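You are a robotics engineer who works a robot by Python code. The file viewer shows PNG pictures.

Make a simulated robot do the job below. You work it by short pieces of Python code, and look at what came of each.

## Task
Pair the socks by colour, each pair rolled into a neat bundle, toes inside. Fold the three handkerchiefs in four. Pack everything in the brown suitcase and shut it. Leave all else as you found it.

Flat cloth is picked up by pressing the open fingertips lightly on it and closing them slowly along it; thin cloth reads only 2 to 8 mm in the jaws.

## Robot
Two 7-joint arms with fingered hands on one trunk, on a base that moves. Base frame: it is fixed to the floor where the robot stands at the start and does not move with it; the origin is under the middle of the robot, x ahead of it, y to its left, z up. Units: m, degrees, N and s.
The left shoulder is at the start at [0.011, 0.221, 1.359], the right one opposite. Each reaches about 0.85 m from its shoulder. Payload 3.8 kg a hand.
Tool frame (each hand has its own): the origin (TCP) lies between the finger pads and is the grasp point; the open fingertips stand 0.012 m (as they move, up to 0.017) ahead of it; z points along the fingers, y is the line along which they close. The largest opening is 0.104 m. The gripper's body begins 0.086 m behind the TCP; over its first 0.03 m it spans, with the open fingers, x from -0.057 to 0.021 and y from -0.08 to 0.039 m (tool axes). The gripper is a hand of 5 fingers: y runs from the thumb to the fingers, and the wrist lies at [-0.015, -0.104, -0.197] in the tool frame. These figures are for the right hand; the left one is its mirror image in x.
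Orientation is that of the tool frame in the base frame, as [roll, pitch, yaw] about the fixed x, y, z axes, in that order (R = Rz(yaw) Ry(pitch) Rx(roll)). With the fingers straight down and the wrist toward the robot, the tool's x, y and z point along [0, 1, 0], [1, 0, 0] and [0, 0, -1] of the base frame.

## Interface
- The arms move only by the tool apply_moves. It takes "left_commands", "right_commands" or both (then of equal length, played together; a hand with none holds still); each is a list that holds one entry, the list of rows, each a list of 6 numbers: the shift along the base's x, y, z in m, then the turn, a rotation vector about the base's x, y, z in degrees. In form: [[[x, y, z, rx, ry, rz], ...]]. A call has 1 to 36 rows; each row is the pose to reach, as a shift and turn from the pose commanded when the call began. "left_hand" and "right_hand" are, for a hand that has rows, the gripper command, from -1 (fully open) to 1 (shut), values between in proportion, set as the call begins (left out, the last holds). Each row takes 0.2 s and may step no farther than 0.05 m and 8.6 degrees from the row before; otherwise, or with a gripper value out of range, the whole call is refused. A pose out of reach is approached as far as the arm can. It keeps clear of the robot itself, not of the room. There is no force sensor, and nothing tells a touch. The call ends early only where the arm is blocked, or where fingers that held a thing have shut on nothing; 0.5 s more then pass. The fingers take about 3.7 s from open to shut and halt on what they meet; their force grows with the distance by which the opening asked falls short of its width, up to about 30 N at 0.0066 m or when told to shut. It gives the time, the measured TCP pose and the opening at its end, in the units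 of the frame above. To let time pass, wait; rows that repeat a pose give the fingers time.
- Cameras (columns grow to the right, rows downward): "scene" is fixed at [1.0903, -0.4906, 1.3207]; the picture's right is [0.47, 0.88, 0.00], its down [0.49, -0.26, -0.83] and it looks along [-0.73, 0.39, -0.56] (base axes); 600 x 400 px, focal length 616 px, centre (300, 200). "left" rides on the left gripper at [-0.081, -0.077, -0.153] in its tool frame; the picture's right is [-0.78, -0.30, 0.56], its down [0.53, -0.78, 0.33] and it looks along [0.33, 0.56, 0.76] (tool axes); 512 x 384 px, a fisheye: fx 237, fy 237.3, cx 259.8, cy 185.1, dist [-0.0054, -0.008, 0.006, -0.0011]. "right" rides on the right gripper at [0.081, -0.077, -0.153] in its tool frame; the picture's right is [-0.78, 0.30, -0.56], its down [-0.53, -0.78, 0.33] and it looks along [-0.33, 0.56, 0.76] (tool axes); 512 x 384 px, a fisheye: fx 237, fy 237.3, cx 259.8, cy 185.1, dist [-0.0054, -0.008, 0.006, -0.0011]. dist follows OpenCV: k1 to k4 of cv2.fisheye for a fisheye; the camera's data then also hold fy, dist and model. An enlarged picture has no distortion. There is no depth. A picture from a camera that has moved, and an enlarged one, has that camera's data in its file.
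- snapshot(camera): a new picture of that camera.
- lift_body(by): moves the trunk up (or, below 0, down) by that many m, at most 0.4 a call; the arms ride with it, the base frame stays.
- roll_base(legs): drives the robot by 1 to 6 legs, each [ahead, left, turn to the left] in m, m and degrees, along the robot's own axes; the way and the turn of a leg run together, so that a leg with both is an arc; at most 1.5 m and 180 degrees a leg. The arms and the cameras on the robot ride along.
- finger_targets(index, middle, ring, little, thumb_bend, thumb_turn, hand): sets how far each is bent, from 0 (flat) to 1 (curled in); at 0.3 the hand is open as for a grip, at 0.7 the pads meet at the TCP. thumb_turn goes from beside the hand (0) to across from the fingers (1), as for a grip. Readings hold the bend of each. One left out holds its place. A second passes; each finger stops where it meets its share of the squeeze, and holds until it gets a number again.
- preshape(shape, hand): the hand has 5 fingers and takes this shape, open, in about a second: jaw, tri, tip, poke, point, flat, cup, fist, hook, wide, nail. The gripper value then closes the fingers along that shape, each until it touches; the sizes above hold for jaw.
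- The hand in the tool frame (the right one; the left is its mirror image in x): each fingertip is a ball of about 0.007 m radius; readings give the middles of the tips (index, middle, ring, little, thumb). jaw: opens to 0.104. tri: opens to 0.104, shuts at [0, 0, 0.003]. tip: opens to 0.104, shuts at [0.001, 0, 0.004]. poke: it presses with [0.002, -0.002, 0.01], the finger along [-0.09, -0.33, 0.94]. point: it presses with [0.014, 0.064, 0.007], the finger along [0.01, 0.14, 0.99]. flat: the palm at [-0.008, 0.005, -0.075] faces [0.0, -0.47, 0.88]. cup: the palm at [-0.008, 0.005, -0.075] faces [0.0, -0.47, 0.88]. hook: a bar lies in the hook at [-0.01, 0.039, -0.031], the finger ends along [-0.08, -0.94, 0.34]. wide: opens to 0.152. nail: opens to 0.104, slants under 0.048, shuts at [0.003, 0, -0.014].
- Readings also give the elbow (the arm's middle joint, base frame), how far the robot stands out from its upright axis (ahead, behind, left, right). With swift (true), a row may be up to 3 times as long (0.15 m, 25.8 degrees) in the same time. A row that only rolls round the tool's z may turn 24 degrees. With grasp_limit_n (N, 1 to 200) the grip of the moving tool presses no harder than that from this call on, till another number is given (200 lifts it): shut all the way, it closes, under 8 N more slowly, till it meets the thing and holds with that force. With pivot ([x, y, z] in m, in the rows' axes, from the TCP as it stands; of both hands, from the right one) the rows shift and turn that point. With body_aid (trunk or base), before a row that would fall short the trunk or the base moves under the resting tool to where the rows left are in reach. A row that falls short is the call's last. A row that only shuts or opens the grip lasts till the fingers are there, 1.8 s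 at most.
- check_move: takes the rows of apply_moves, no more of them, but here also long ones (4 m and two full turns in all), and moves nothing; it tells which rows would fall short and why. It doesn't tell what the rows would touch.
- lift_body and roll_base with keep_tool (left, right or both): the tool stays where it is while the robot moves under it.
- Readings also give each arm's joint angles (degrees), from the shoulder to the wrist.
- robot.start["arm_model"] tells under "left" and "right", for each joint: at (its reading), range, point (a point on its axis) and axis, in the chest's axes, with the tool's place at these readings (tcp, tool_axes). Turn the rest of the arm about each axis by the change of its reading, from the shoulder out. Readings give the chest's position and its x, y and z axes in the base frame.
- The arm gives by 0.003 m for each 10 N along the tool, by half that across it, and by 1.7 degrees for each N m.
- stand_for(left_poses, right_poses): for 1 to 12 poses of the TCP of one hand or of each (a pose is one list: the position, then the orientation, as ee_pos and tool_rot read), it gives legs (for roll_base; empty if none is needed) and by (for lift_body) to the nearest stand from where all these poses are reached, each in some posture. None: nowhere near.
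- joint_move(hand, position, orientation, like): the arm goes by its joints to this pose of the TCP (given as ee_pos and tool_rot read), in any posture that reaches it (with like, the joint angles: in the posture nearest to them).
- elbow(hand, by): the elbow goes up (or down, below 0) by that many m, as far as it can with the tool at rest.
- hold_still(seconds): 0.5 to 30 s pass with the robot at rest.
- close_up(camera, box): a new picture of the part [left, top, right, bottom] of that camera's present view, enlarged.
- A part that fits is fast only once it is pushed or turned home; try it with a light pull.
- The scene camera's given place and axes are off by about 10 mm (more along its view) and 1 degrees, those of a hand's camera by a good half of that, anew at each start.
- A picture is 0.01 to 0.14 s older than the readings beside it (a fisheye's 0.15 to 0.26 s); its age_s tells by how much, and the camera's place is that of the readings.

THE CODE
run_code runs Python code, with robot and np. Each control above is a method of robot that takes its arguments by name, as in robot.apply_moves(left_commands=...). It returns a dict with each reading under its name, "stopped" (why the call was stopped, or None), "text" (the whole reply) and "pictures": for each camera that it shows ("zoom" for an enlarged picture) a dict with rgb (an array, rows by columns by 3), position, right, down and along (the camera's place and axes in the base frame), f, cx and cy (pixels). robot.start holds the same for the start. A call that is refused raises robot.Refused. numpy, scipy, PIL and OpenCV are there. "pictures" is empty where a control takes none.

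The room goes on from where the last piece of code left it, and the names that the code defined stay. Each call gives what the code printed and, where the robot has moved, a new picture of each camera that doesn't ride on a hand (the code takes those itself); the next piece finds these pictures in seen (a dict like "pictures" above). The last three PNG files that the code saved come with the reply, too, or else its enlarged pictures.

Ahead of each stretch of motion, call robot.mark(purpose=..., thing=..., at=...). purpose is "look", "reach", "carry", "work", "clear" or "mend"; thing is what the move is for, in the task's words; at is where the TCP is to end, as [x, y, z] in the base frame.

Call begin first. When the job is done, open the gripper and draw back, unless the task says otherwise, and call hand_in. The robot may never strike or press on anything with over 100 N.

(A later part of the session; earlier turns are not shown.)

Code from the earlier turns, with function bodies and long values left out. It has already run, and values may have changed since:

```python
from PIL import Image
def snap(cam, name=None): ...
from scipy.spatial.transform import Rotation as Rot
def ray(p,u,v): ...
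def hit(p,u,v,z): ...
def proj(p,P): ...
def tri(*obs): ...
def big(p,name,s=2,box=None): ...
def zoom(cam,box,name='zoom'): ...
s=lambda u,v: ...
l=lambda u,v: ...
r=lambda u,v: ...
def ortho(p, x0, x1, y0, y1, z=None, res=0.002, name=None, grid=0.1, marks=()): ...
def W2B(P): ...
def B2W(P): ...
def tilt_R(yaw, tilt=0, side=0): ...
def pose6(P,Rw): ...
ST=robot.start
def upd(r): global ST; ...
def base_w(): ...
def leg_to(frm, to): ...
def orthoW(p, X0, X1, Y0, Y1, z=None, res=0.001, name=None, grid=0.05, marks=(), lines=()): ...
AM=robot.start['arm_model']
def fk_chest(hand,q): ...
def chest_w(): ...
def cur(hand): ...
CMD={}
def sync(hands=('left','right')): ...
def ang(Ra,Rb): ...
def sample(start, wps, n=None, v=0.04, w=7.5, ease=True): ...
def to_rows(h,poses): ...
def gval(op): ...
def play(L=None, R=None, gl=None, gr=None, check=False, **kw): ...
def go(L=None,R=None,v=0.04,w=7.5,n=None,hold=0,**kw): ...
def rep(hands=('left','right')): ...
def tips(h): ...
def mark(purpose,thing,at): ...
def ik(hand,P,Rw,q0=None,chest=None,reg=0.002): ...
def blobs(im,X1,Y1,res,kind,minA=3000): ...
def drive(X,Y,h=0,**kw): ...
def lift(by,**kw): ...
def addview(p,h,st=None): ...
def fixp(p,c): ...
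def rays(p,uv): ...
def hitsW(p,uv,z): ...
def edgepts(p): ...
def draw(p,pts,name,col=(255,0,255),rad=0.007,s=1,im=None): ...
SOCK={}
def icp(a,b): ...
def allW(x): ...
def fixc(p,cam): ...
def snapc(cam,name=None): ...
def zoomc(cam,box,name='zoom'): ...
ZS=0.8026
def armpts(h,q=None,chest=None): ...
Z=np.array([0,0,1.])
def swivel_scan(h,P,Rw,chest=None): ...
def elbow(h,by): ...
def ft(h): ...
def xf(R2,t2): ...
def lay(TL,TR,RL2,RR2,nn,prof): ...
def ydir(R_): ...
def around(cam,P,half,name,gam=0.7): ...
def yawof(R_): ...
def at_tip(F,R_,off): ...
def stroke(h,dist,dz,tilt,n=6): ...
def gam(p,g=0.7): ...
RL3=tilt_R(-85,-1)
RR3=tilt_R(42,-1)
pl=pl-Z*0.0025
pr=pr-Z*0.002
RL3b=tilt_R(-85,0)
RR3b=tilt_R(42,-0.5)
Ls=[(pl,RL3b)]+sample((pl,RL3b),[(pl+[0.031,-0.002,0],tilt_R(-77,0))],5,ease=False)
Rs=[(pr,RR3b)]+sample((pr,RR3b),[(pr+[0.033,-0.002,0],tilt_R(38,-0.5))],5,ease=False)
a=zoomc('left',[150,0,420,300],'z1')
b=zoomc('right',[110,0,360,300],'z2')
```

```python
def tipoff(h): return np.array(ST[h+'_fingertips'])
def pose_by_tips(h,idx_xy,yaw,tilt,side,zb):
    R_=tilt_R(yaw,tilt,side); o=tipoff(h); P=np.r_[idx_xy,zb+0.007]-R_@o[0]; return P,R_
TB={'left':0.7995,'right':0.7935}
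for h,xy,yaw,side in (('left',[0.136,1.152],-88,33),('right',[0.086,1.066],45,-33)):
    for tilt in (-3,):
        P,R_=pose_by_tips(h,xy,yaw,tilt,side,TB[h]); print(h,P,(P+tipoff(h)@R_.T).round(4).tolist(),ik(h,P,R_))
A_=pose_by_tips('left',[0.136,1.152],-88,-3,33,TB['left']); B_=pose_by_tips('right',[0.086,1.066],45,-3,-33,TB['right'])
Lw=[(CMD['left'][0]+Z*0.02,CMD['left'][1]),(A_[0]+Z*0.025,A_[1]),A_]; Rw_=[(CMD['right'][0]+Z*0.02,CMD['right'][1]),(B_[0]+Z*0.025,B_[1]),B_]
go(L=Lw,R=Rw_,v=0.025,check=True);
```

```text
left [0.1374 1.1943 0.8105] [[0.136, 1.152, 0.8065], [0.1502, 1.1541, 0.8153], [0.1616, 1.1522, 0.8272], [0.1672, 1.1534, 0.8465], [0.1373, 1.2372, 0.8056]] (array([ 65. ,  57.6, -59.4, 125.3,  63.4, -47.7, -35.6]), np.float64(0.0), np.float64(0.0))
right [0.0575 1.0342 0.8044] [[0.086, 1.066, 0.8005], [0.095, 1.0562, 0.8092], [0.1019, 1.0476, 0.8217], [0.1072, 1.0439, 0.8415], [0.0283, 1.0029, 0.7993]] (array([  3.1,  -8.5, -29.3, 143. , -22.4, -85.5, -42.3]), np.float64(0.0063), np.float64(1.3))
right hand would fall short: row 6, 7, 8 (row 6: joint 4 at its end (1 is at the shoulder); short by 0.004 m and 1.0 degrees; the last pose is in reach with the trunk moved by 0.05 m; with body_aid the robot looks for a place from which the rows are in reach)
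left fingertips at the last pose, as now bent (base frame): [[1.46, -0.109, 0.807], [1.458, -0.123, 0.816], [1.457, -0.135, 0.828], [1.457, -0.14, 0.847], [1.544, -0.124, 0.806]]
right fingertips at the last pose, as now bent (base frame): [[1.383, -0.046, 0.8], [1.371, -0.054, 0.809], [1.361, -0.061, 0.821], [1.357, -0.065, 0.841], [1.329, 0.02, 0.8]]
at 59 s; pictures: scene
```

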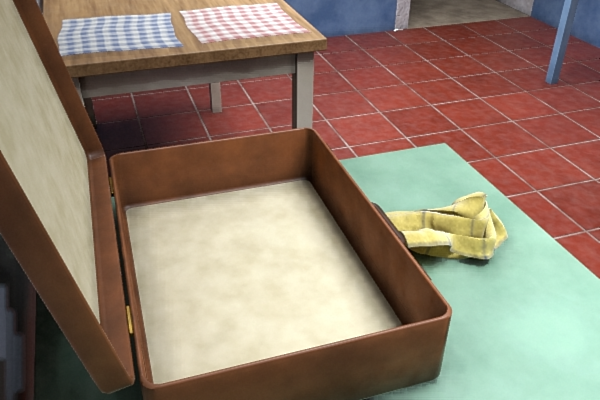

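```python
DL=np.array([0.497,1.218,0]); DR=np.array([0.327,0.970,0]); RL=tilt_R(-82); RR=tilt_R(32)
dB=np.array([0.173,-0.02,0])
mark('reach','dark sock',DR+Z*0.83)
go(L=[(CMD['left'][0]+Z*0.03,CMD['left'][1]),(DL-dB+Z*0.88,RL)],R=[(CMD['right'][0]+Z*0.03,CMD['right'][1]),(DR-dB+Z*0.875,RR)],v=0.035)
a0=snapc('left'); b0=snapc('right')
b_=base_w(); drive(-0.20,b_[1]+dB[1],0)
a=snapc('left'); b=snapc('right')
orthoW(gam(a),0.2,0.65,0.85,1.4,z=ZS,name='a',res=0.0006,lines=[SOCK['dark_far']],marks=[DL,DR]);
orthoW(gam(b),0.2,0.65,0.85,1.4,z=ZS,name='b',res=0.0006,lines=[SOCK['dark_far']],marks=[DL,DR]);
orthoW(gam(b0),-0.05,0.35,0.85,1.4,z=0.808,name='c',res=0.0006);
print(B2W(ST['right_elbow']),B2W(ST['left_elbow']))
```

```text
t61.1 left [0.3235 1.2363 0.8806] err [-0.0005 -0.0017  0.0006] 0.1 deg open 0.0711 q [99.9, 12.4, -56.5, 28.1, 93.4, -86.8, -68.7]
t61.1 right [0.1539 0.9891 0.8746] err [-0.0001 -0.0009 -0.0004] 0.2 deg open 0.0681 q [94.5, 60.4, -73.9, 119.7, 71.3, -65.6, 29.2]
base [-0.2043  1.1008 -0.2   ]
t63.4 left [0.4958 1.2136 0.8808] err [0. 0. 0.] 0.0 deg open 0.0711 q [99.9, 12.5, -56.6, 28.3, 93.2, -86.6, -68.5]
t63.4 right [0.3253 0.9665 0.8753] err [0. 0. 0.] 0.0 deg open 0.0681 q [94.5, 60.3, -73.8, 119.5, 71.7, -65.6, 28.9]
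[0.0487 0.6382 1.024 ] [0.1727 1.3591 1.037 ]
at 63 s; pictures: scene, a.png, b.png, c.png
```

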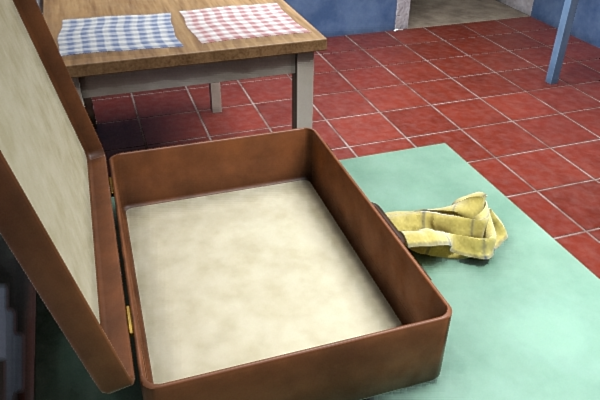

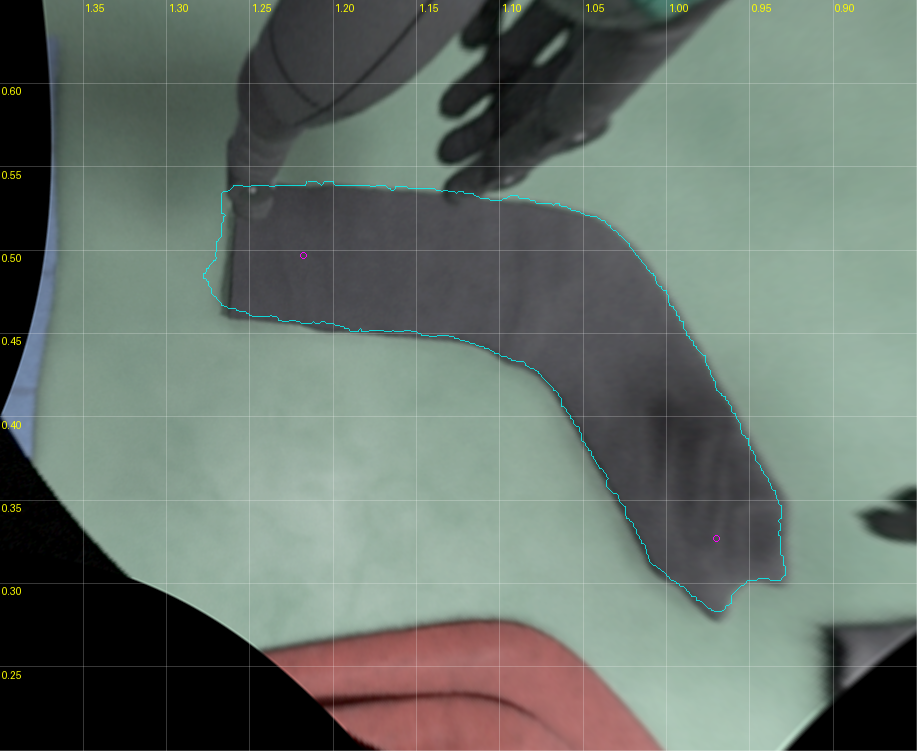

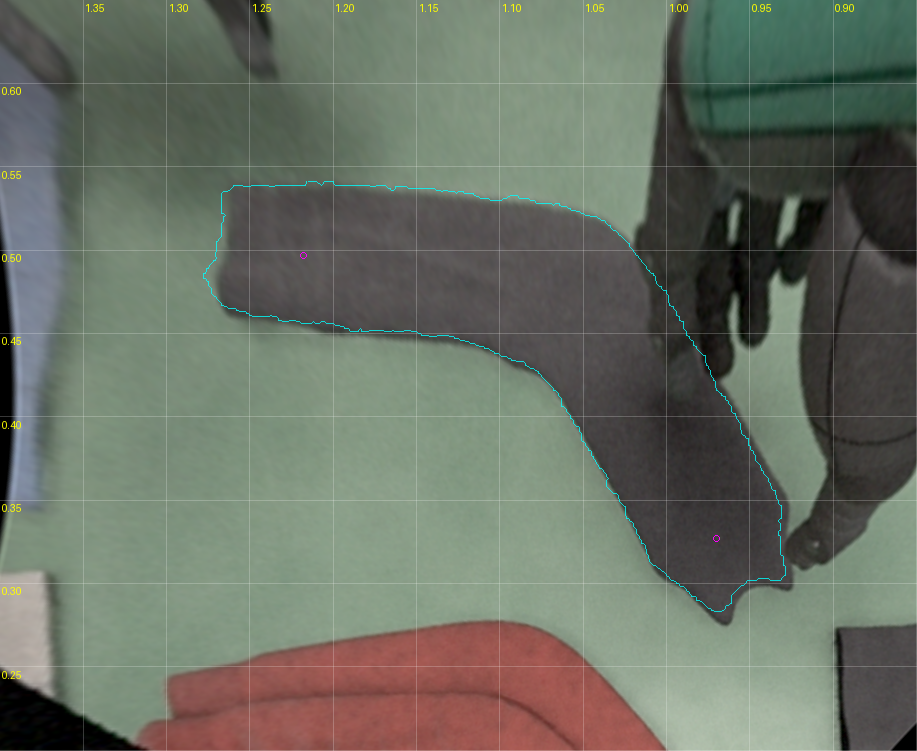

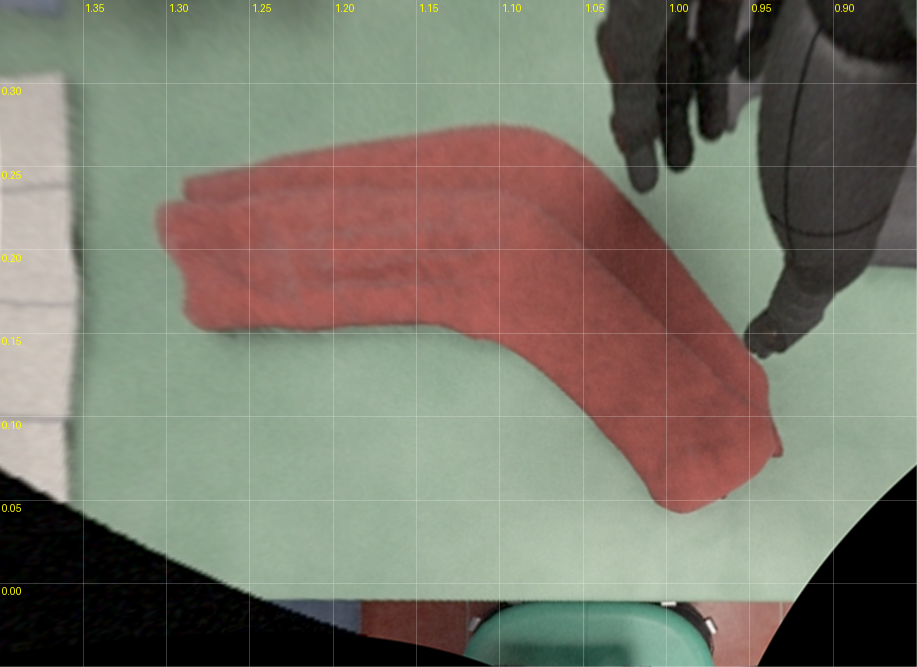

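```python
DL=np.array([0.496,1.216,0]); DR=np.array([0.325,0.970,0]); RL=tilt_R(-84); RR=tilt_R(32)
zl,zr=0.812,0.8062
Lw=[(DL+Z*0.83,RL),(DL+Z*zl,RL)]; Rw_=[(DR+Z*0.825,RR),(DR+Z*zr,RR)]
go(L=Lw,R=Rw_,v=0.018,hold=1)
mark('work','dark sock',DR+Z*zr)
n=12
Ls=[(DL+Z*zl+ydir(RL)*0.028*min(1,(i+1)/10),RL) for i in range(n)]
Rs=[(DR+Z*zr+ydir(RR)*0.028*min(1,(i+1)/10),RR) for i in range(n)]
r_=play(Ls,Rs,check=True)
if 'fall short' not in r_['text']:
    play(Ls,Rs,gl=1,gr=1,grasp_limit_n=14)
    ft('left');ft('right')
    za=around('left',CMD['left'][0],80,'a'); zc=around('right',CMD['right'][0],80,'b'); b=snapc('right')
```

```text
t65.1 left [0.4963 1.2151 0.8138] err [ 0.0003 -0.0009  0.0018] 0.2 deg open 0.0708 q [95.0, 10.2, -55.5, 22.9, 92.0, -83.1, -76.4]
t65.1 right [0.3255 0.9701 0.808 ] err [0.0005 0.0001 0.0018] 0.5 deg open 0.0679 q [86.9, 60.0, -77.3, 119.2, 62.2, -58.6, 31.2]
every row is in reach
left fingertips at the last pose, as now bent (base frame): [[1.398, -0.466, 0.808], [1.397, -0.483, 0.808], [1.395, -0.499, 0.812], [1.394, -0.514, 0.825], [1.482, -0.476, 0.809]]
right fingertips at the last pose, as now bent (base frame): [[1.284, -0.33, 0.802], [1.268, -0.337, 0.802], [1.254, -0.343, 0.806], [1.24, -0.351, 0.819], [1.245, -0.254, 0.803]]
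t68.0 left [0.4986 1.1862 0.8145] err [-0.0003 -0.0019  0.0025] 0.1 deg open 0.0 q [97.2, 4.4, -55.9, 15.8, 91.8, -81.8, -77.6]
t68.0 right [0.3494 0.9851 0.8089] err [0.0007 0.0003 0.0027] 0.4 deg open 0.0 q [87.7, 54.6, -77.1, 113.4, 62.5, -59.4, 30.0]
left tips [[-0.0062, 0.0053, 0.0051], [0.0104, 0.0049, 0.0053], [0.0272, 0.0006, -0.0004], [0.0429, 0.0428, -0.0131], [0.0005, -0.0133, 0.0041]] [0.68, 0.7, 0.72, 0.44, 0.69, 1.0] z [0.8094 0.8092 0.8149 0.8277 0.8104]
right tips [[0.0053, 0.0069, 0.0038], [-0.0117, 0.0056, 0.0039], [-0.0275, -0.0003, 0.0008], [-0.043, 0.0046, -0.0112], [0.0005, -0.0105, 0.004]] [0.7, 0.7, 0.72, 0.71, 0.7, 1.0] z [0.8051 0.805  0.8081 0.8202 0.8048]
at 69 s; pictures: scene, a.png, b.png, right.png
```

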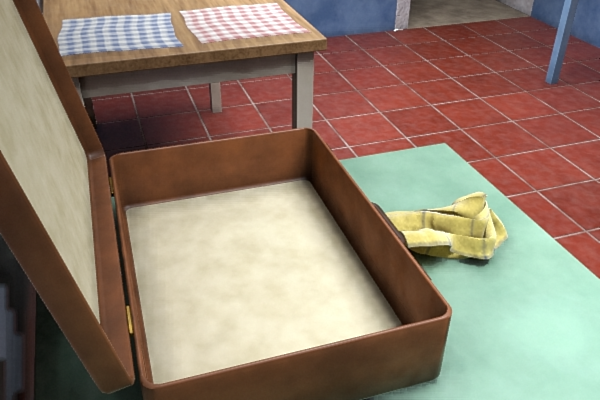

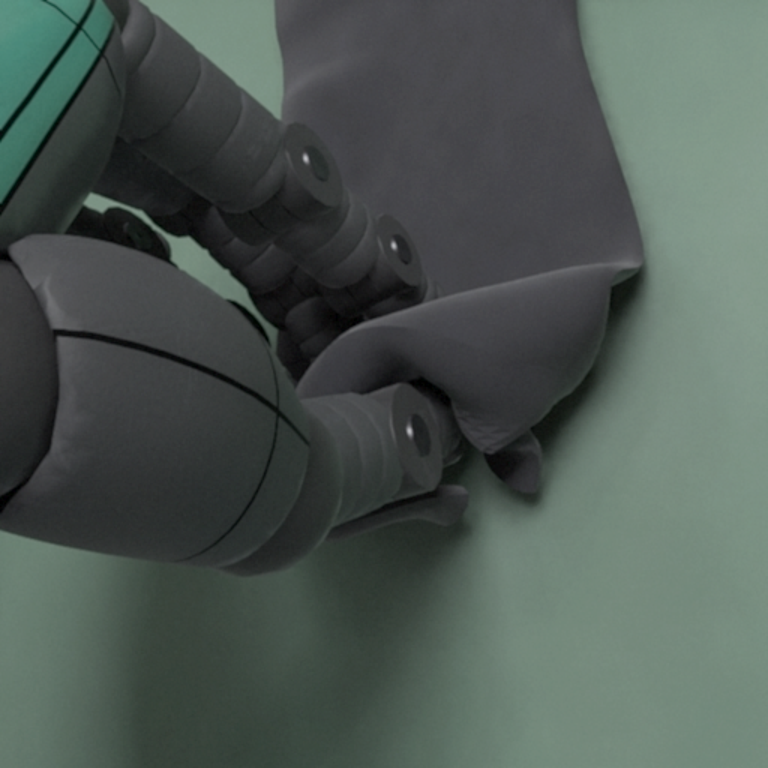

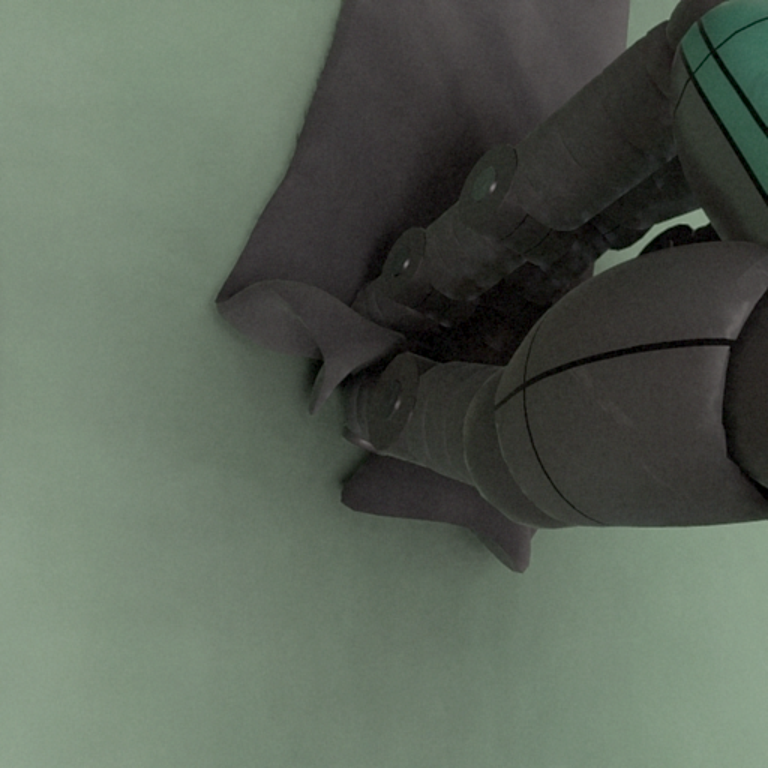

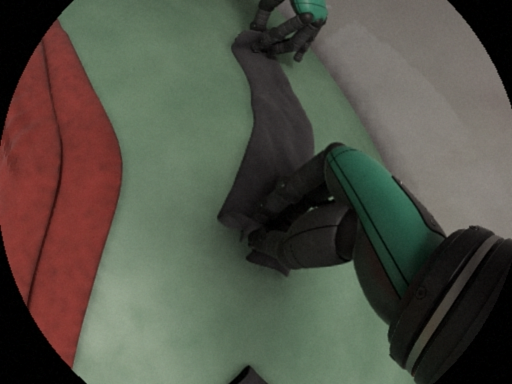

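```python
Rd,td=xf(*icp(SOCK['dark_far'],SOCK['dark_near'])[:2])
GL=np.r_[cur('left')[0][:2],0]; GR=np.r_[cur('right')[0][:2],0]
TL=Rd@GL+td; TR=Rd@GR+td; ch=(TL-TR)/np.linalg.norm(TL-TR); nn=np.array([ch[1],-ch[0],0]); print(TL,TR,nn)
RL2=Rd@RL; RR2=Rd@RR
dB=np.array([-0.16,-0.40,0]); ov=nn*0.09
mark('carry','dark sock',TR+Z*0.82)
go(L=[(GL+Z*0.88,RL),(TL+ov-dB+Z*0.935,RL2)],R=[(GR+Z*0.875,RR),(TR+ov-dB+Z*0.93,RR2)],v=0.025)
a=snapc('left'); b=snapc('right')
```

```text
[0.2396 0.8192 0.    ] [0.1103 0.6047 0.    ] [ 0.8563 -0.5165  0.    ]
t71.1 left [0.4775 1.1719 0.9344] err [ 0.0008 -0.0008 -0.0006] 0.3 deg open 0.0 q [100.5, 15.5, -56.0, 43.9, 92.3, -86.4, -52.1]
t71.1 right [0.3482 0.9583 0.9305] err [0.0008 0.0001 0.0005] 0.1 deg open 0.0 q [99.4, 57.4, -69.8, 111.1, 82.5, -69.7, 16.5]
at 71 s; pictures: scene, left.png, right.png
```

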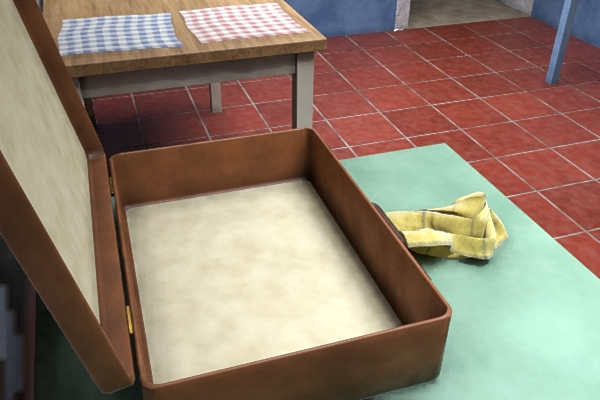

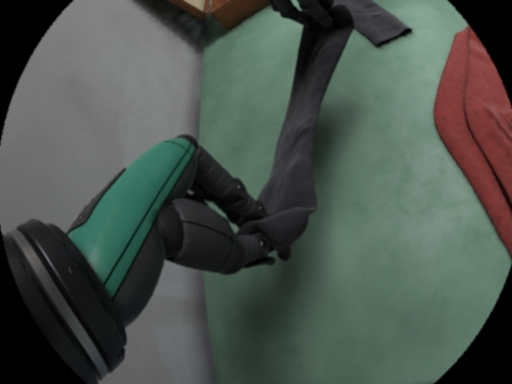

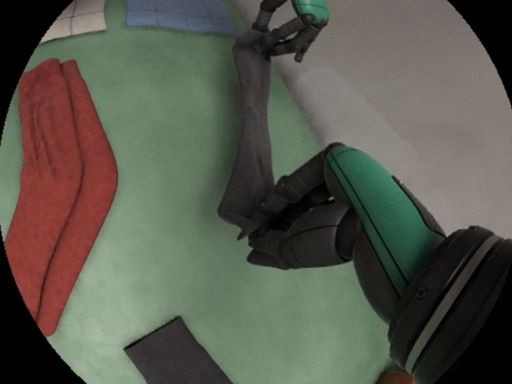

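```python
go(L=[(CMD['left'][0]+Z*0.015,RL2)],R=[(CMD['right'][0]+Z*0.015,RR2)])
b0=base_w(); drive(b0[0]+dB[0],b0[1]+dB[1],0)
a=snapc('left'); b=snapc('right')
orthoW(gam(a),-0.05,0.5,0.45,1.0,z=ZS,name='a',res=0.0008,lines=[SOCK['dark_near']])
orthoW(gam(b),-0.05,0.5,0.45,1.0,z=ZS,name='b',res=0.0008,lines=[SOCK['dark_near']])
print(((np.c_[SOCK['dark_near'],np.zeros(len(SOCK['dark_near']))]-TR)@nn).max())
```

```text
t72.1 left [0.4773 1.1722 0.9497] err [ 0.0006 -0.0005 -0.0003] 0.3 deg open 0.0 q [102.2, 14.7, -55.5, 42.4, 92.3, -87.7, -52.1]
t72.1 right [0.3478 0.9585 0.9448] err [ 0.0004  0.0003 -0.0002] 0.2 deg open 0.0 q [100.6, 56.8, -68.8, 110.3, 83.6, -71.4, 16.4]
base [-0.3647  0.6944  0.    ]
t75.3 left [0.3167 0.7688 0.9486] err [0. 0. 0.] 0.0 deg open 0.0 q [102.2, 14.7, -55.5, 42.4, 92.3, -87.7, -52.1]
t75.3 right [0.1867 0.555  0.9441] err [0. 0. 0.] 0.0 deg open 0.0 q [100.6, 56.9, -68.8, 110.4, 83.6, -71.4, 16.4]
0.10354519261681971
at 75 s; pictures: scene, right.png, a.png, b.png
```

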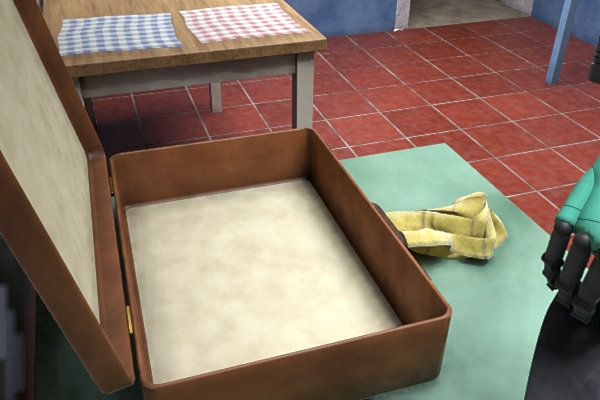

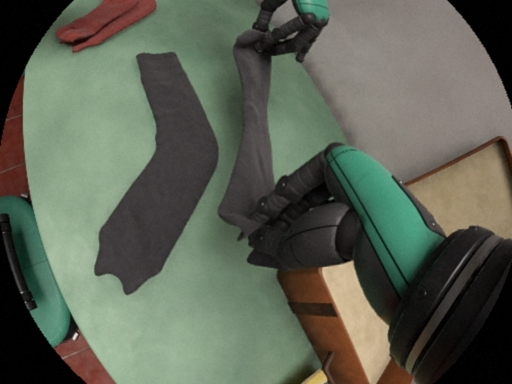

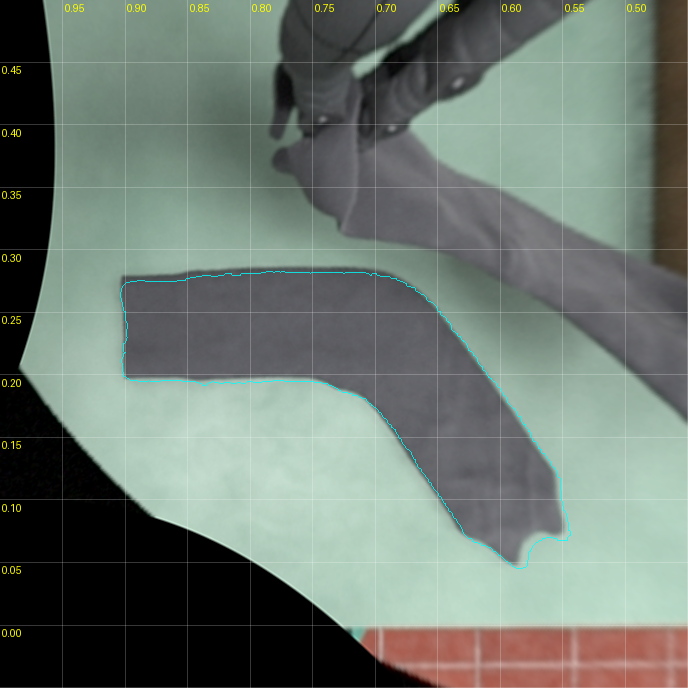

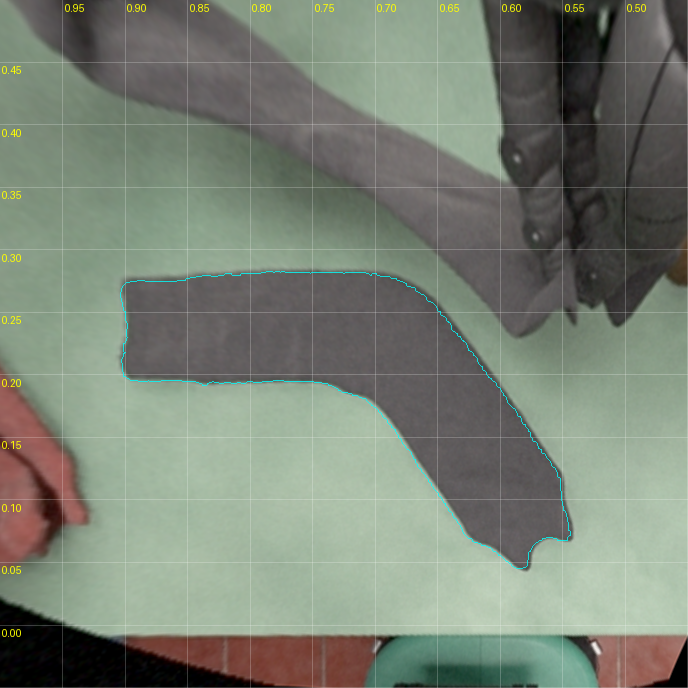

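```python
TLa=TL+[0.002,0,0]
Lw,Rw_=lay(TLa,TR,RL2,RR2,nn,[(0.095,0.90),(0.047,0.862),(0.002,0.843)])
go(L=Lw,R=Rw_,v=0.02)
a=snapc('left'); b=snapc('right')
orthoW(gam(a,0.55),-0.05,0.4,0.45,1.0,z=0.807,name='a',res=0.0007,lines=[SOCK['dark_near']])
orthoW(gam(b,0.55),-0.05,0.4,0.45,1.0,z=0.807,name='b',res=0.0007,lines=[SOCK['dark_near']])
a=zoomc('left',[190,0,420,300],'z1'); b=zoomc('right',[130,0,360,300],'z2')
Image.fromarray(np.hstack([gam(a,0.55)['rgb'],gam(b,0.55)['rgb']])).save('c.png')
```

```text
t77.8 left [0.2429 0.8164 0.8487] err [-0.0004 -0.0017  0.0007] 0.4 deg open 0.0 q [81.8, 37.1, -54.1, 79.0, 93.2, -79.5, -44.5]
t77.8 right [0.1107 0.6021 0.8434] err [-0.0013 -0.0016  0.0004] 0.3 deg open 0.0 q [90.1, 59.9, -75.5, 129.1, 65.1, -64.2, 34.3]
at 78 s; pictures: scene, z1.png, z2.png, c.png
```

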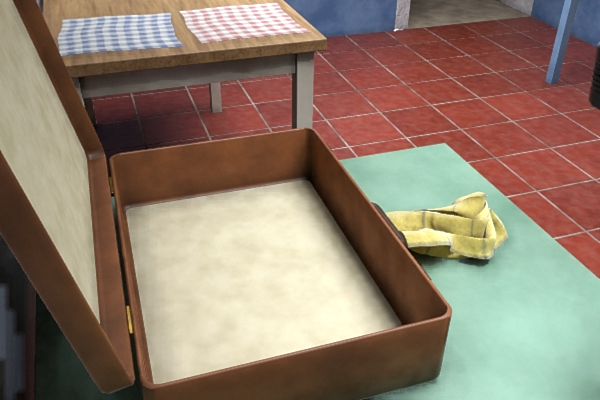

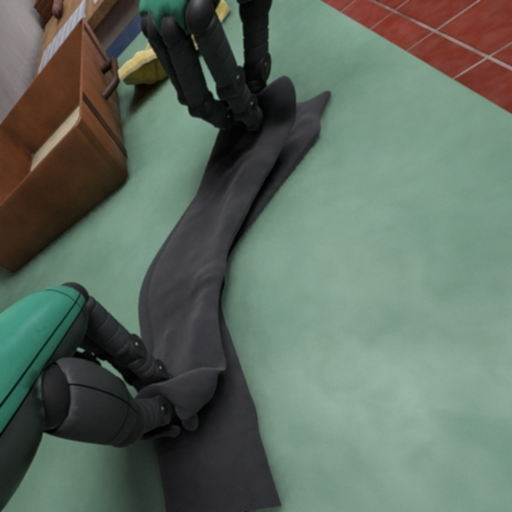

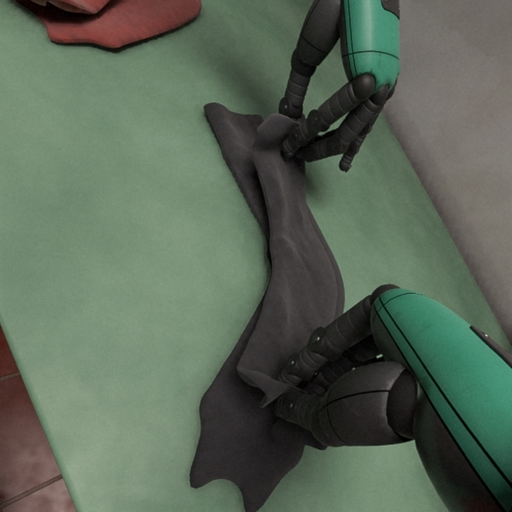

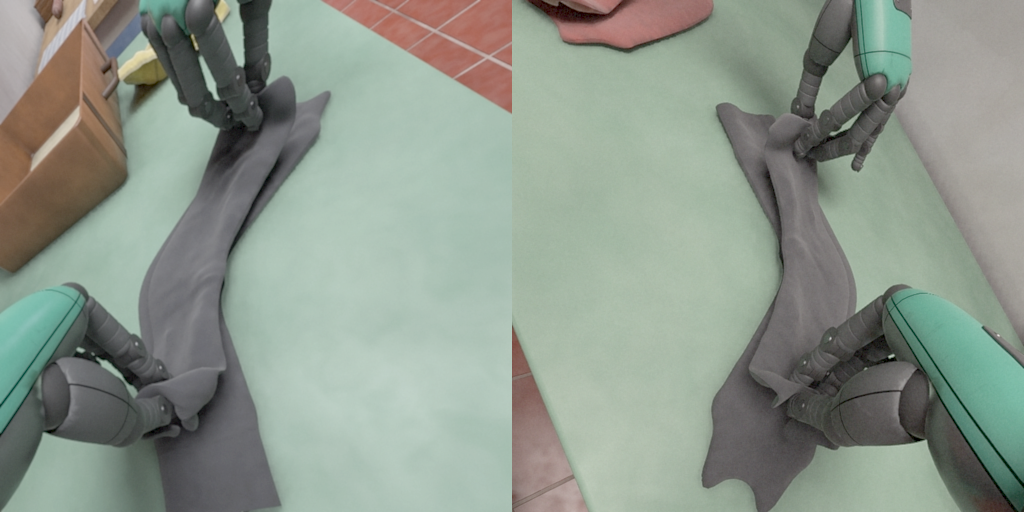

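```python
pl=CMD['left'][0]+nn*0.002; pr=CMD['right'][0]+nn*0.003
mark('clear','dark sock',pr)
n=14
Ls=[(pl-ydir(RL2)*0.032*min(1,(i+1)/13),RL2) for i in range(n)]
Rs=[(pr-ydir(RR2)*0.032*min(1,(i+1)/13),RR2) for i in range(n)]
play(Ls,Rs,gl=gval(0.08),gr=gval(0.08),grasp_limit_n=200)
a=zoomc('left',[170,0,420,330],'z1'); b=zoomc('right',[110,0,360,330],'z2')
orthoW(gam(a,0.55),-0.05,0.4,0.45,1.0,z=0.807,name='a',res=0.0007,lines=[SOCK['dark_near']])
orthoW(gam(b,0.55),-0.05,0.4,0.45,1.0,z=0.807,name='b',res=0.0007,lines=[SOCK['dark_near']])
Image.fromarray(np.hstack([gam(a,0.55)['rgb'],gam(b,0.55)['rgb']])).save('c.png')
```

```text
t80.6 left [0.2378 0.8464 0.8488] err [-0.0009 -0.0021  0.0008] 0.4 deg open 0.0789 q [80.4, 40.7, -52.3, 80.1, 94.8, -80.8, -47.0]
t80.6 right [0.0882 0.5821 0.8433] err [-0.001  -0.0006  0.0003] 0.2 deg open 0.0789 q [88.9, 66.4, -74.6, 134.4, 66.3, -63.0, 33.5]
at 81 s; pictures: scene, a.png, b.png, c.png
```

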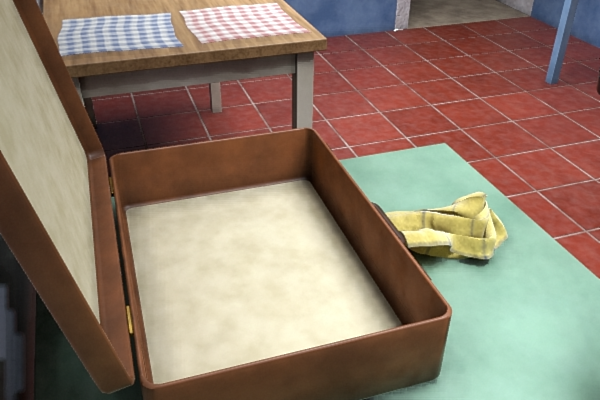

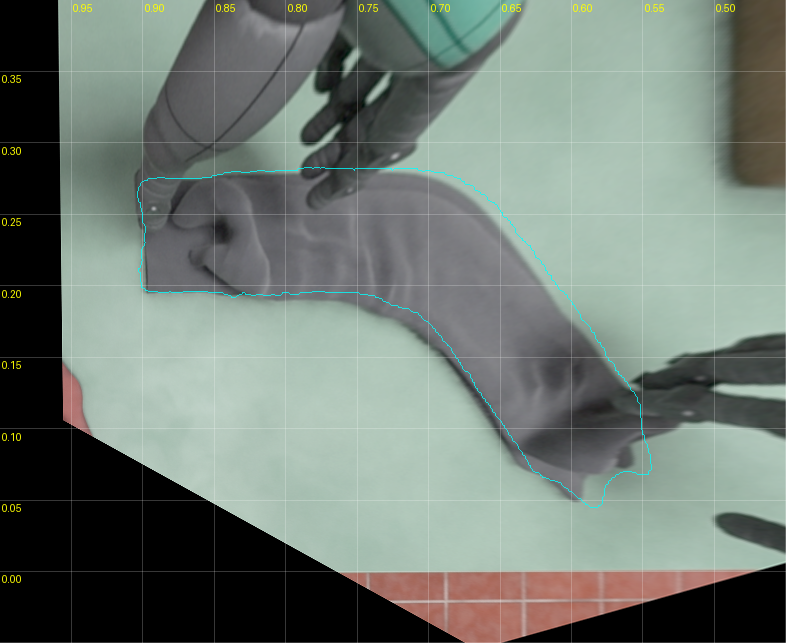

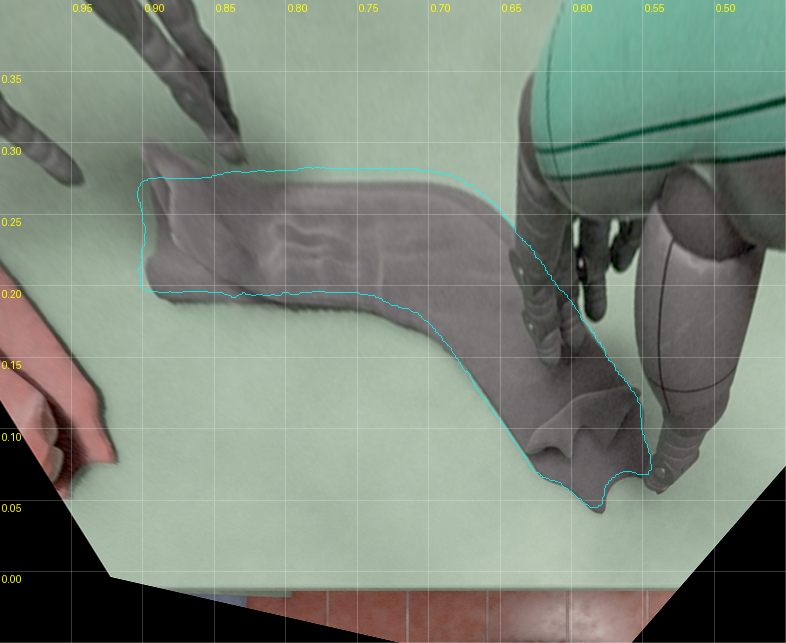

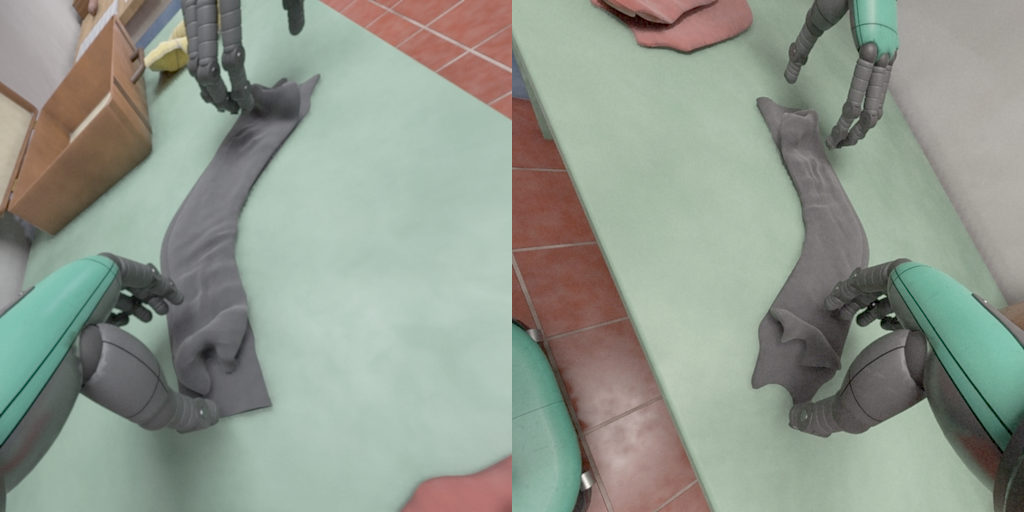

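```python
za=around('left',[0.235,0.85,0.815],50,'a',0.5); zb=around('right',[0.235,0.85,0.815],35,'b',0.5); zc=around('right',[0.09,0.595,0.815],50,'c',0.5)
```

```text
at 81 s; pictures: a.png, b.png, c.png
```

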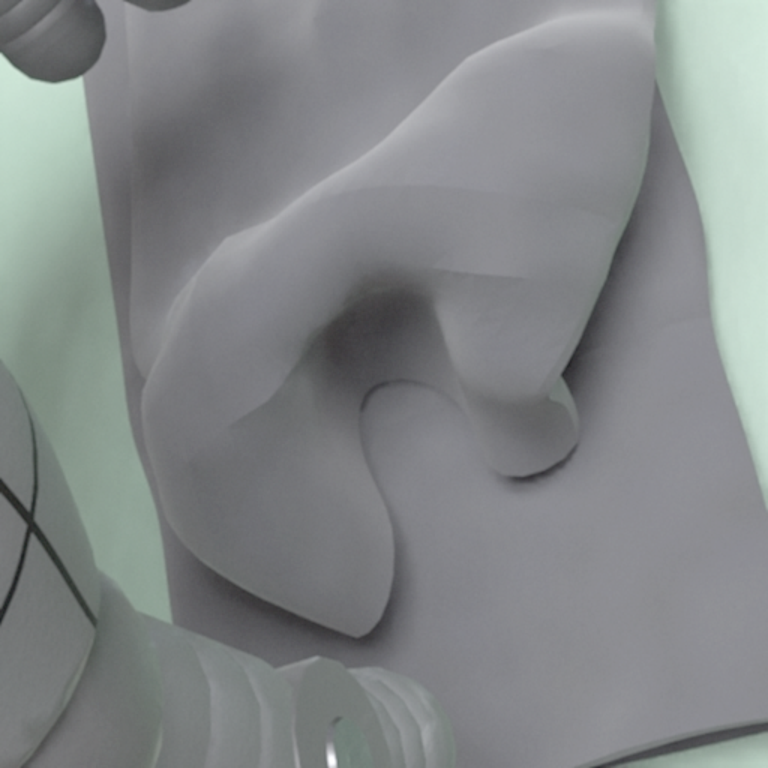

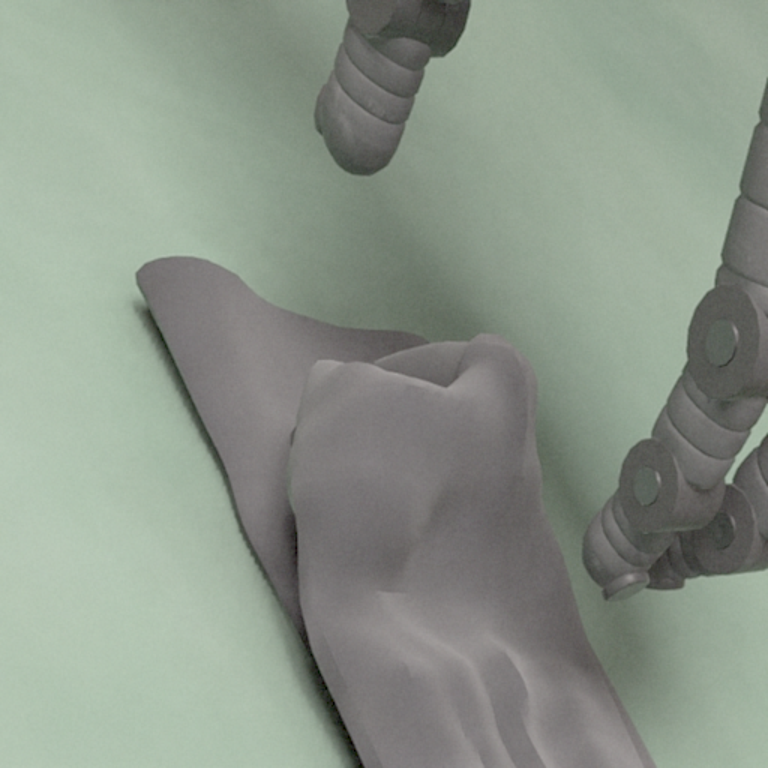

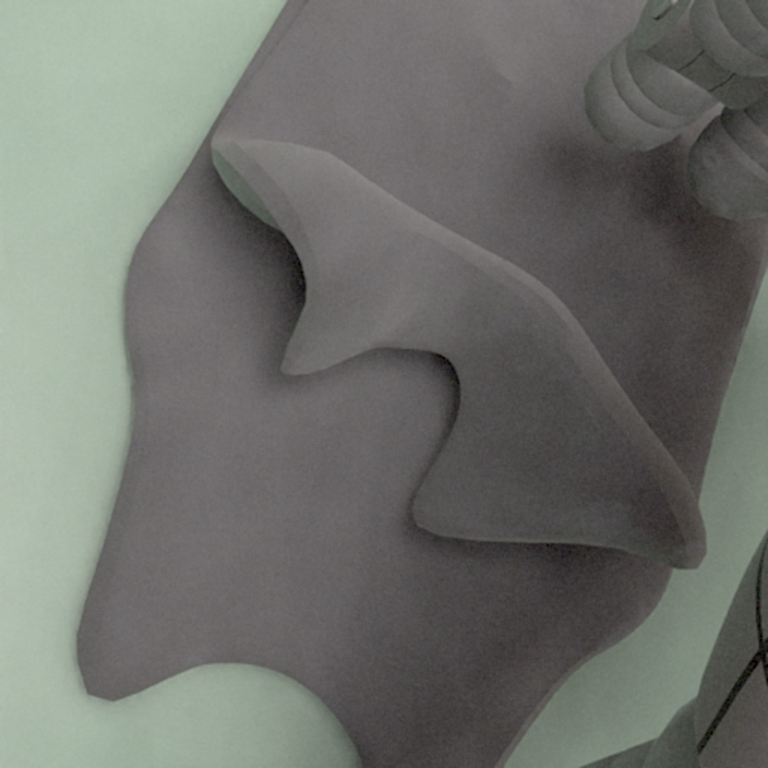

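```python
def chest_for(X,Y,h,lift_):
    ls=[-0.43,-0.30,-0.2,-0.1,0.0]; fx=[0.12,0.045,0.008,-0.017,-0.029]; pit=[28,15.1,7.8,2.8,0.17]
    Rz=Rot.from_euler('z',h,degrees=True).as_matrix()
    return np.array([X,Y,0])+Rz@np.array([np.interp(lift_,ls,fx),0,1.3585+lift_]), Rz@Rot.from_euler('y',np.interp(lift_,ls,pit),degrees=True).as_matrix()
def track(h,poses,chest,q0=None,verbose=False):
    q=np.array(ST[h+'_joint angles'] if q0 is None else q0,float); worst=0; out=[]
    rg=np.array(AM[h]['range']); marg=999
    for P,R_ in poses:
        q,e,a_=ik(h,P,R_,q,chest); worst=max(worst,e+a_/500); out.append(q); marg=min(marg,np.min(np.minimum(q-rg[:,0],rg[:,1]-q)))
        if verbose: print(P.round(3),q,e,a_,armpts(h,q,chest)[1].round(2))
    return worst,marg,out
d36=np.array([np.cos(np.radians(36)),np.sin(np.radians(36)),0]); toe=np.array([0.056,0.565,0])
def seq():
    ps=[(toe+d36*0.04+Z*0.81,tilt_R(36,0))]
    ps+=[(toe+d36*(0.06+0.0008*t)+Z*0.83,tilt_R(36,t)) for t in (20,40,60,80,90)]
    ps+=[(toe+d36*0.13+Z*0.85,tilt_R(36,t)) for t in (50,10,-30)]
    ps+=[(np.array([0.228,0.69,0.83]),tilt_R(y,t)) for y,t in ((45,0),(65,35),(85,70),(90,30),(90,-30))]
    ps+=[(np.array([0.235,0.75+0.001*(t+30),0.83]),tilt_R(90,t)) for t in (-30,0,35,70)]
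    return ps
for lf in (-0.29,-0.2,-0.1):
  for X,Y,hd in ((-0.365,0.695,0),(-0.42,0.695,0),(-0.30,0.695,0),(-0.365,0.6,15),(-0.33,0.5,25),(-0.365,0.85,0)):
    w_,m_,_=track('right',seq(),chest_for(X,Y,hd,lf)); print(lf,X,Y,hd,round(w_,4),m_)
```

```text
-0.29 -0.365 0.695 0 0.1143 1.0
-0.29 -0.42 0.695 0 0.1378 1.0
-0.29 -0.3 0.695 0 0.1426 1.0
-0.29 -0.365 0.6 15 0.1129 1.0
-0.29 -0.33 0.5 25 0.1277 1.0
-0.29 -0.365 0.85 0 0.0267 1.0
-0.2 -0.365 0.695 0 0.1959 1.0
-0.2 -0.42 0.695 0 0.1597 1.0
-0.2 -0.3 0.695 0 0.237 1.0
-0.2 -0.365 0.6 15 0.2332 1.0
-0.2 -0.33 0.5 25 0.2645 1.0
-0.2 -0.365 0.85 0 0.1697 1.0
-0.1 -0.365 0.695 0 0.1619 1.0
-0.1 -0.42 0.695 0 0.1907 1.0
-0.1 -0.3 0.695 0 0.1759 1.0
-0.1 -0.365 0.6 15 0.1729 1.0
-0.1 -0.33 0.5 25 0.1904 1.0
-0.1 -0.365 0.85 0 0.1169 1.0
at 81 s; pictures: none, as the robot has not moved
```

```python
_M={}
for h in ('left','right'):
    m=AM[h]; ax=np.array(m['axis']); ax/=np.linalg.norm(ax,axis=1)[:,None]
    U,_,Vt=np.linalg.svd(np.array(m['tool_axes']).T)
    _M[h]=(ax,np.array(m['point']),np.array(m['at']),np.array(m['tcp']),U@Vt,np.array(m['range']))
def rod(a,t):
    K=np.array([[0,-a[2],a[1]],[a[2],0,-a[0]],[-a[1],a[0],0]]); return np.eye(3)+np.sin(t)*K+(1-np.cos(t))*K@K
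def fkj(h,q):
    ax,pt,at,tcp,R0_,rg=_M[h]; R_=np.eye(3); t=np.zeros(3); A=[];P=[]
    for i in range(7):
        A.append(R_@ax[i]); P.append(R_@pt[i]+t); Ri=rod(ax[i],np.radians(q[i]-at[i])); t=t+R_@(pt[i]-Ri@pt[i]); R_=R_@Ri
    p=R_@tcp+t; A=np.array(A);P=np.array(P)
    return p,R_@R0_,np.vstack([np.cross(A,p-P).T,A.T]),P
def solve(h,p,R_,q,iters=25,null=0.0):
    rg=_M[h][5]; q=q.copy(); mid=rg.mean(1); hw=(rg[:,1]-rg[:,0])/2
    for k in range(iters):
        a,b,J,P=fkj(h,q); e=np.r_[p-a,0.2*Rot.from_matrix(R_@b.T).as_rotvec()]; J=J*np.r_[1,1,1,.2,.2,.2][:,None]
        Jp=J.T@np.linalg.inv(J@J.T+1e-5*np.eye(6)); dq=Jp@e
        if null and k<iters-4:
            u=(q-mid)/hw; g=-u**7; dq+=(np.eye(7)-Jp@J)@g*null
        dq=np.clip(dq,-0.3,0.3); q=np.clip(q+np.degrees(dq),rg[:,0],rg[:,1])
    a,b,J,P=fkj(h,q); return q,np.linalg.norm(p-a)+0.2*Rot.from_matrix(R_@b.T).magnitude(),P
def track(h,wps,chest,q0=None,verbose=False):
    c,Rc=chest; q=np.array(ST[h+'_joint angles'] if q0 is None else q0,float); rg=_M[h][5]; worst=0; marg=999; ez=9
    q,e,P=solve(h,Rc.T@(wps[0][0]-c),Rc.T@wps[0][1],q,40,0.3); prev=wps[0]
    for w in wps:
        for p,R_ in sample(prev,[w],sample(prev,[w],None,0.04,10,False),0.04,10,False):
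            q,e,P=solve(h,Rc.T@(p-c),Rc.T@R_,q,9,0.3); worst=max(worst,e); marg=min(marg,np.min(np.minimum(q-rg[:,0],rg[:,1]-q))); ez=min(ez,(c+Rc@P[3])[2])
        prev=w
        if verbose: print(w[0].round(3),q.round(0),round(e,4),(c+Rc@P[3]).round(2))
    return round(worst,4),round(marg,1),round(ez,2)
res=[]
for lf in (-0.29,-0.2,-0.1):
  for X,Y,hd in ((-0.365,0.695,0),(-0.44,0.695,0),(-0.365,0.85,0),(-0.30,0.95,0),(-0.30,0.95,-20),(-0.36,0.8,-20),(-0.33,0.5,25)):
    print(lf,X,Y,hd,track('right',seq(),chest_for(X,Y,hd,lf)))
```

```text
-0.29 -0.365 0.695 0 (np.float64(0.5369), np.float64(0.0), np.float64(0.91))
-0.29 -0.44 0.695 0 (np.float64(0.5152), np.float64(0.0), np.float64(0.95))
-0.29 -0.365 0.85 0 (np.float64(0.1526), np.float64(0.0), np.float64(0.93))
-0.29 -0.3 0.95 0 (np.float64(0.0057), np.float64(0.0), np.float64(0.95))
-0.29 -0.3 0.95 -20 (np.float64(0.1511), np.float64(0.0), np.float64(0.94))
-0.29 -0.36 0.8 -20 (np.float64(0.9942), np.float64(0.0), np.float64(0.96))
-0.29 -0.33 0.5 25 (np.float64(0.472), np.float64(0.0), np.float64(0.94))
-0.2 -0.365 0.695 0 (np.float64(1.0101), np.float64(0.0), np.float64(0.98))
-0.2 -0.44 0.695 0 (np.float64(0.5195), np.float64(0.0), np.float64(0.99))
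-0.2 -0.365 0.85 0 (np.float64(1.7331), np.float64(0.0), np.float64(1.07))
-0.2 -0.3 0.95 0 (np.float64(1.0807), np.float64(0.0), np.float64(0.95))
-0.2 -0.3 0.95 -20 (np.float64(0.9555), np.float64(0.0), np.float64(1.01))
-0.2 -0.36 0.8 -20 (np.float64(1.0584), np.float64(0.0), np.float64(1.02))
-0.2 -0.33 0.5 25 (np.float64(1.1346), np.float64(0.0), np.float64(0.99))
-0.1 -0.365 0.695 0 (np.float64(1.863), np.float64(0.0), np.float64(1.09))
-0.1 -0.44 0.695 0 (np.float64(1.8693), np.float64(0.0), np.float64(1.0))
-0.1 -0.365 0.85 0 (np.float64(0.5832), np.float64(0.0), np.float64(1.08))
-0.1 -0.3 0.95 0 (np.float64(0.2474), np.float64(0.0), np.float64(1.09))
-0.1 -0.3 0.95 -20 (np.float64(1.7523), np.float64(0.0), np.float64(1.12))
-0.1 -0.36 0.8 -20 (np.float64(1.8858), np.float64(0.0), np.float64(1.09))
-0.1 -0.33 0.5 25 (np.float64(1.8324), np.float64(0.0), np.float64(1.05))
at 81 s; pictures: none, as the robot has not moved
```

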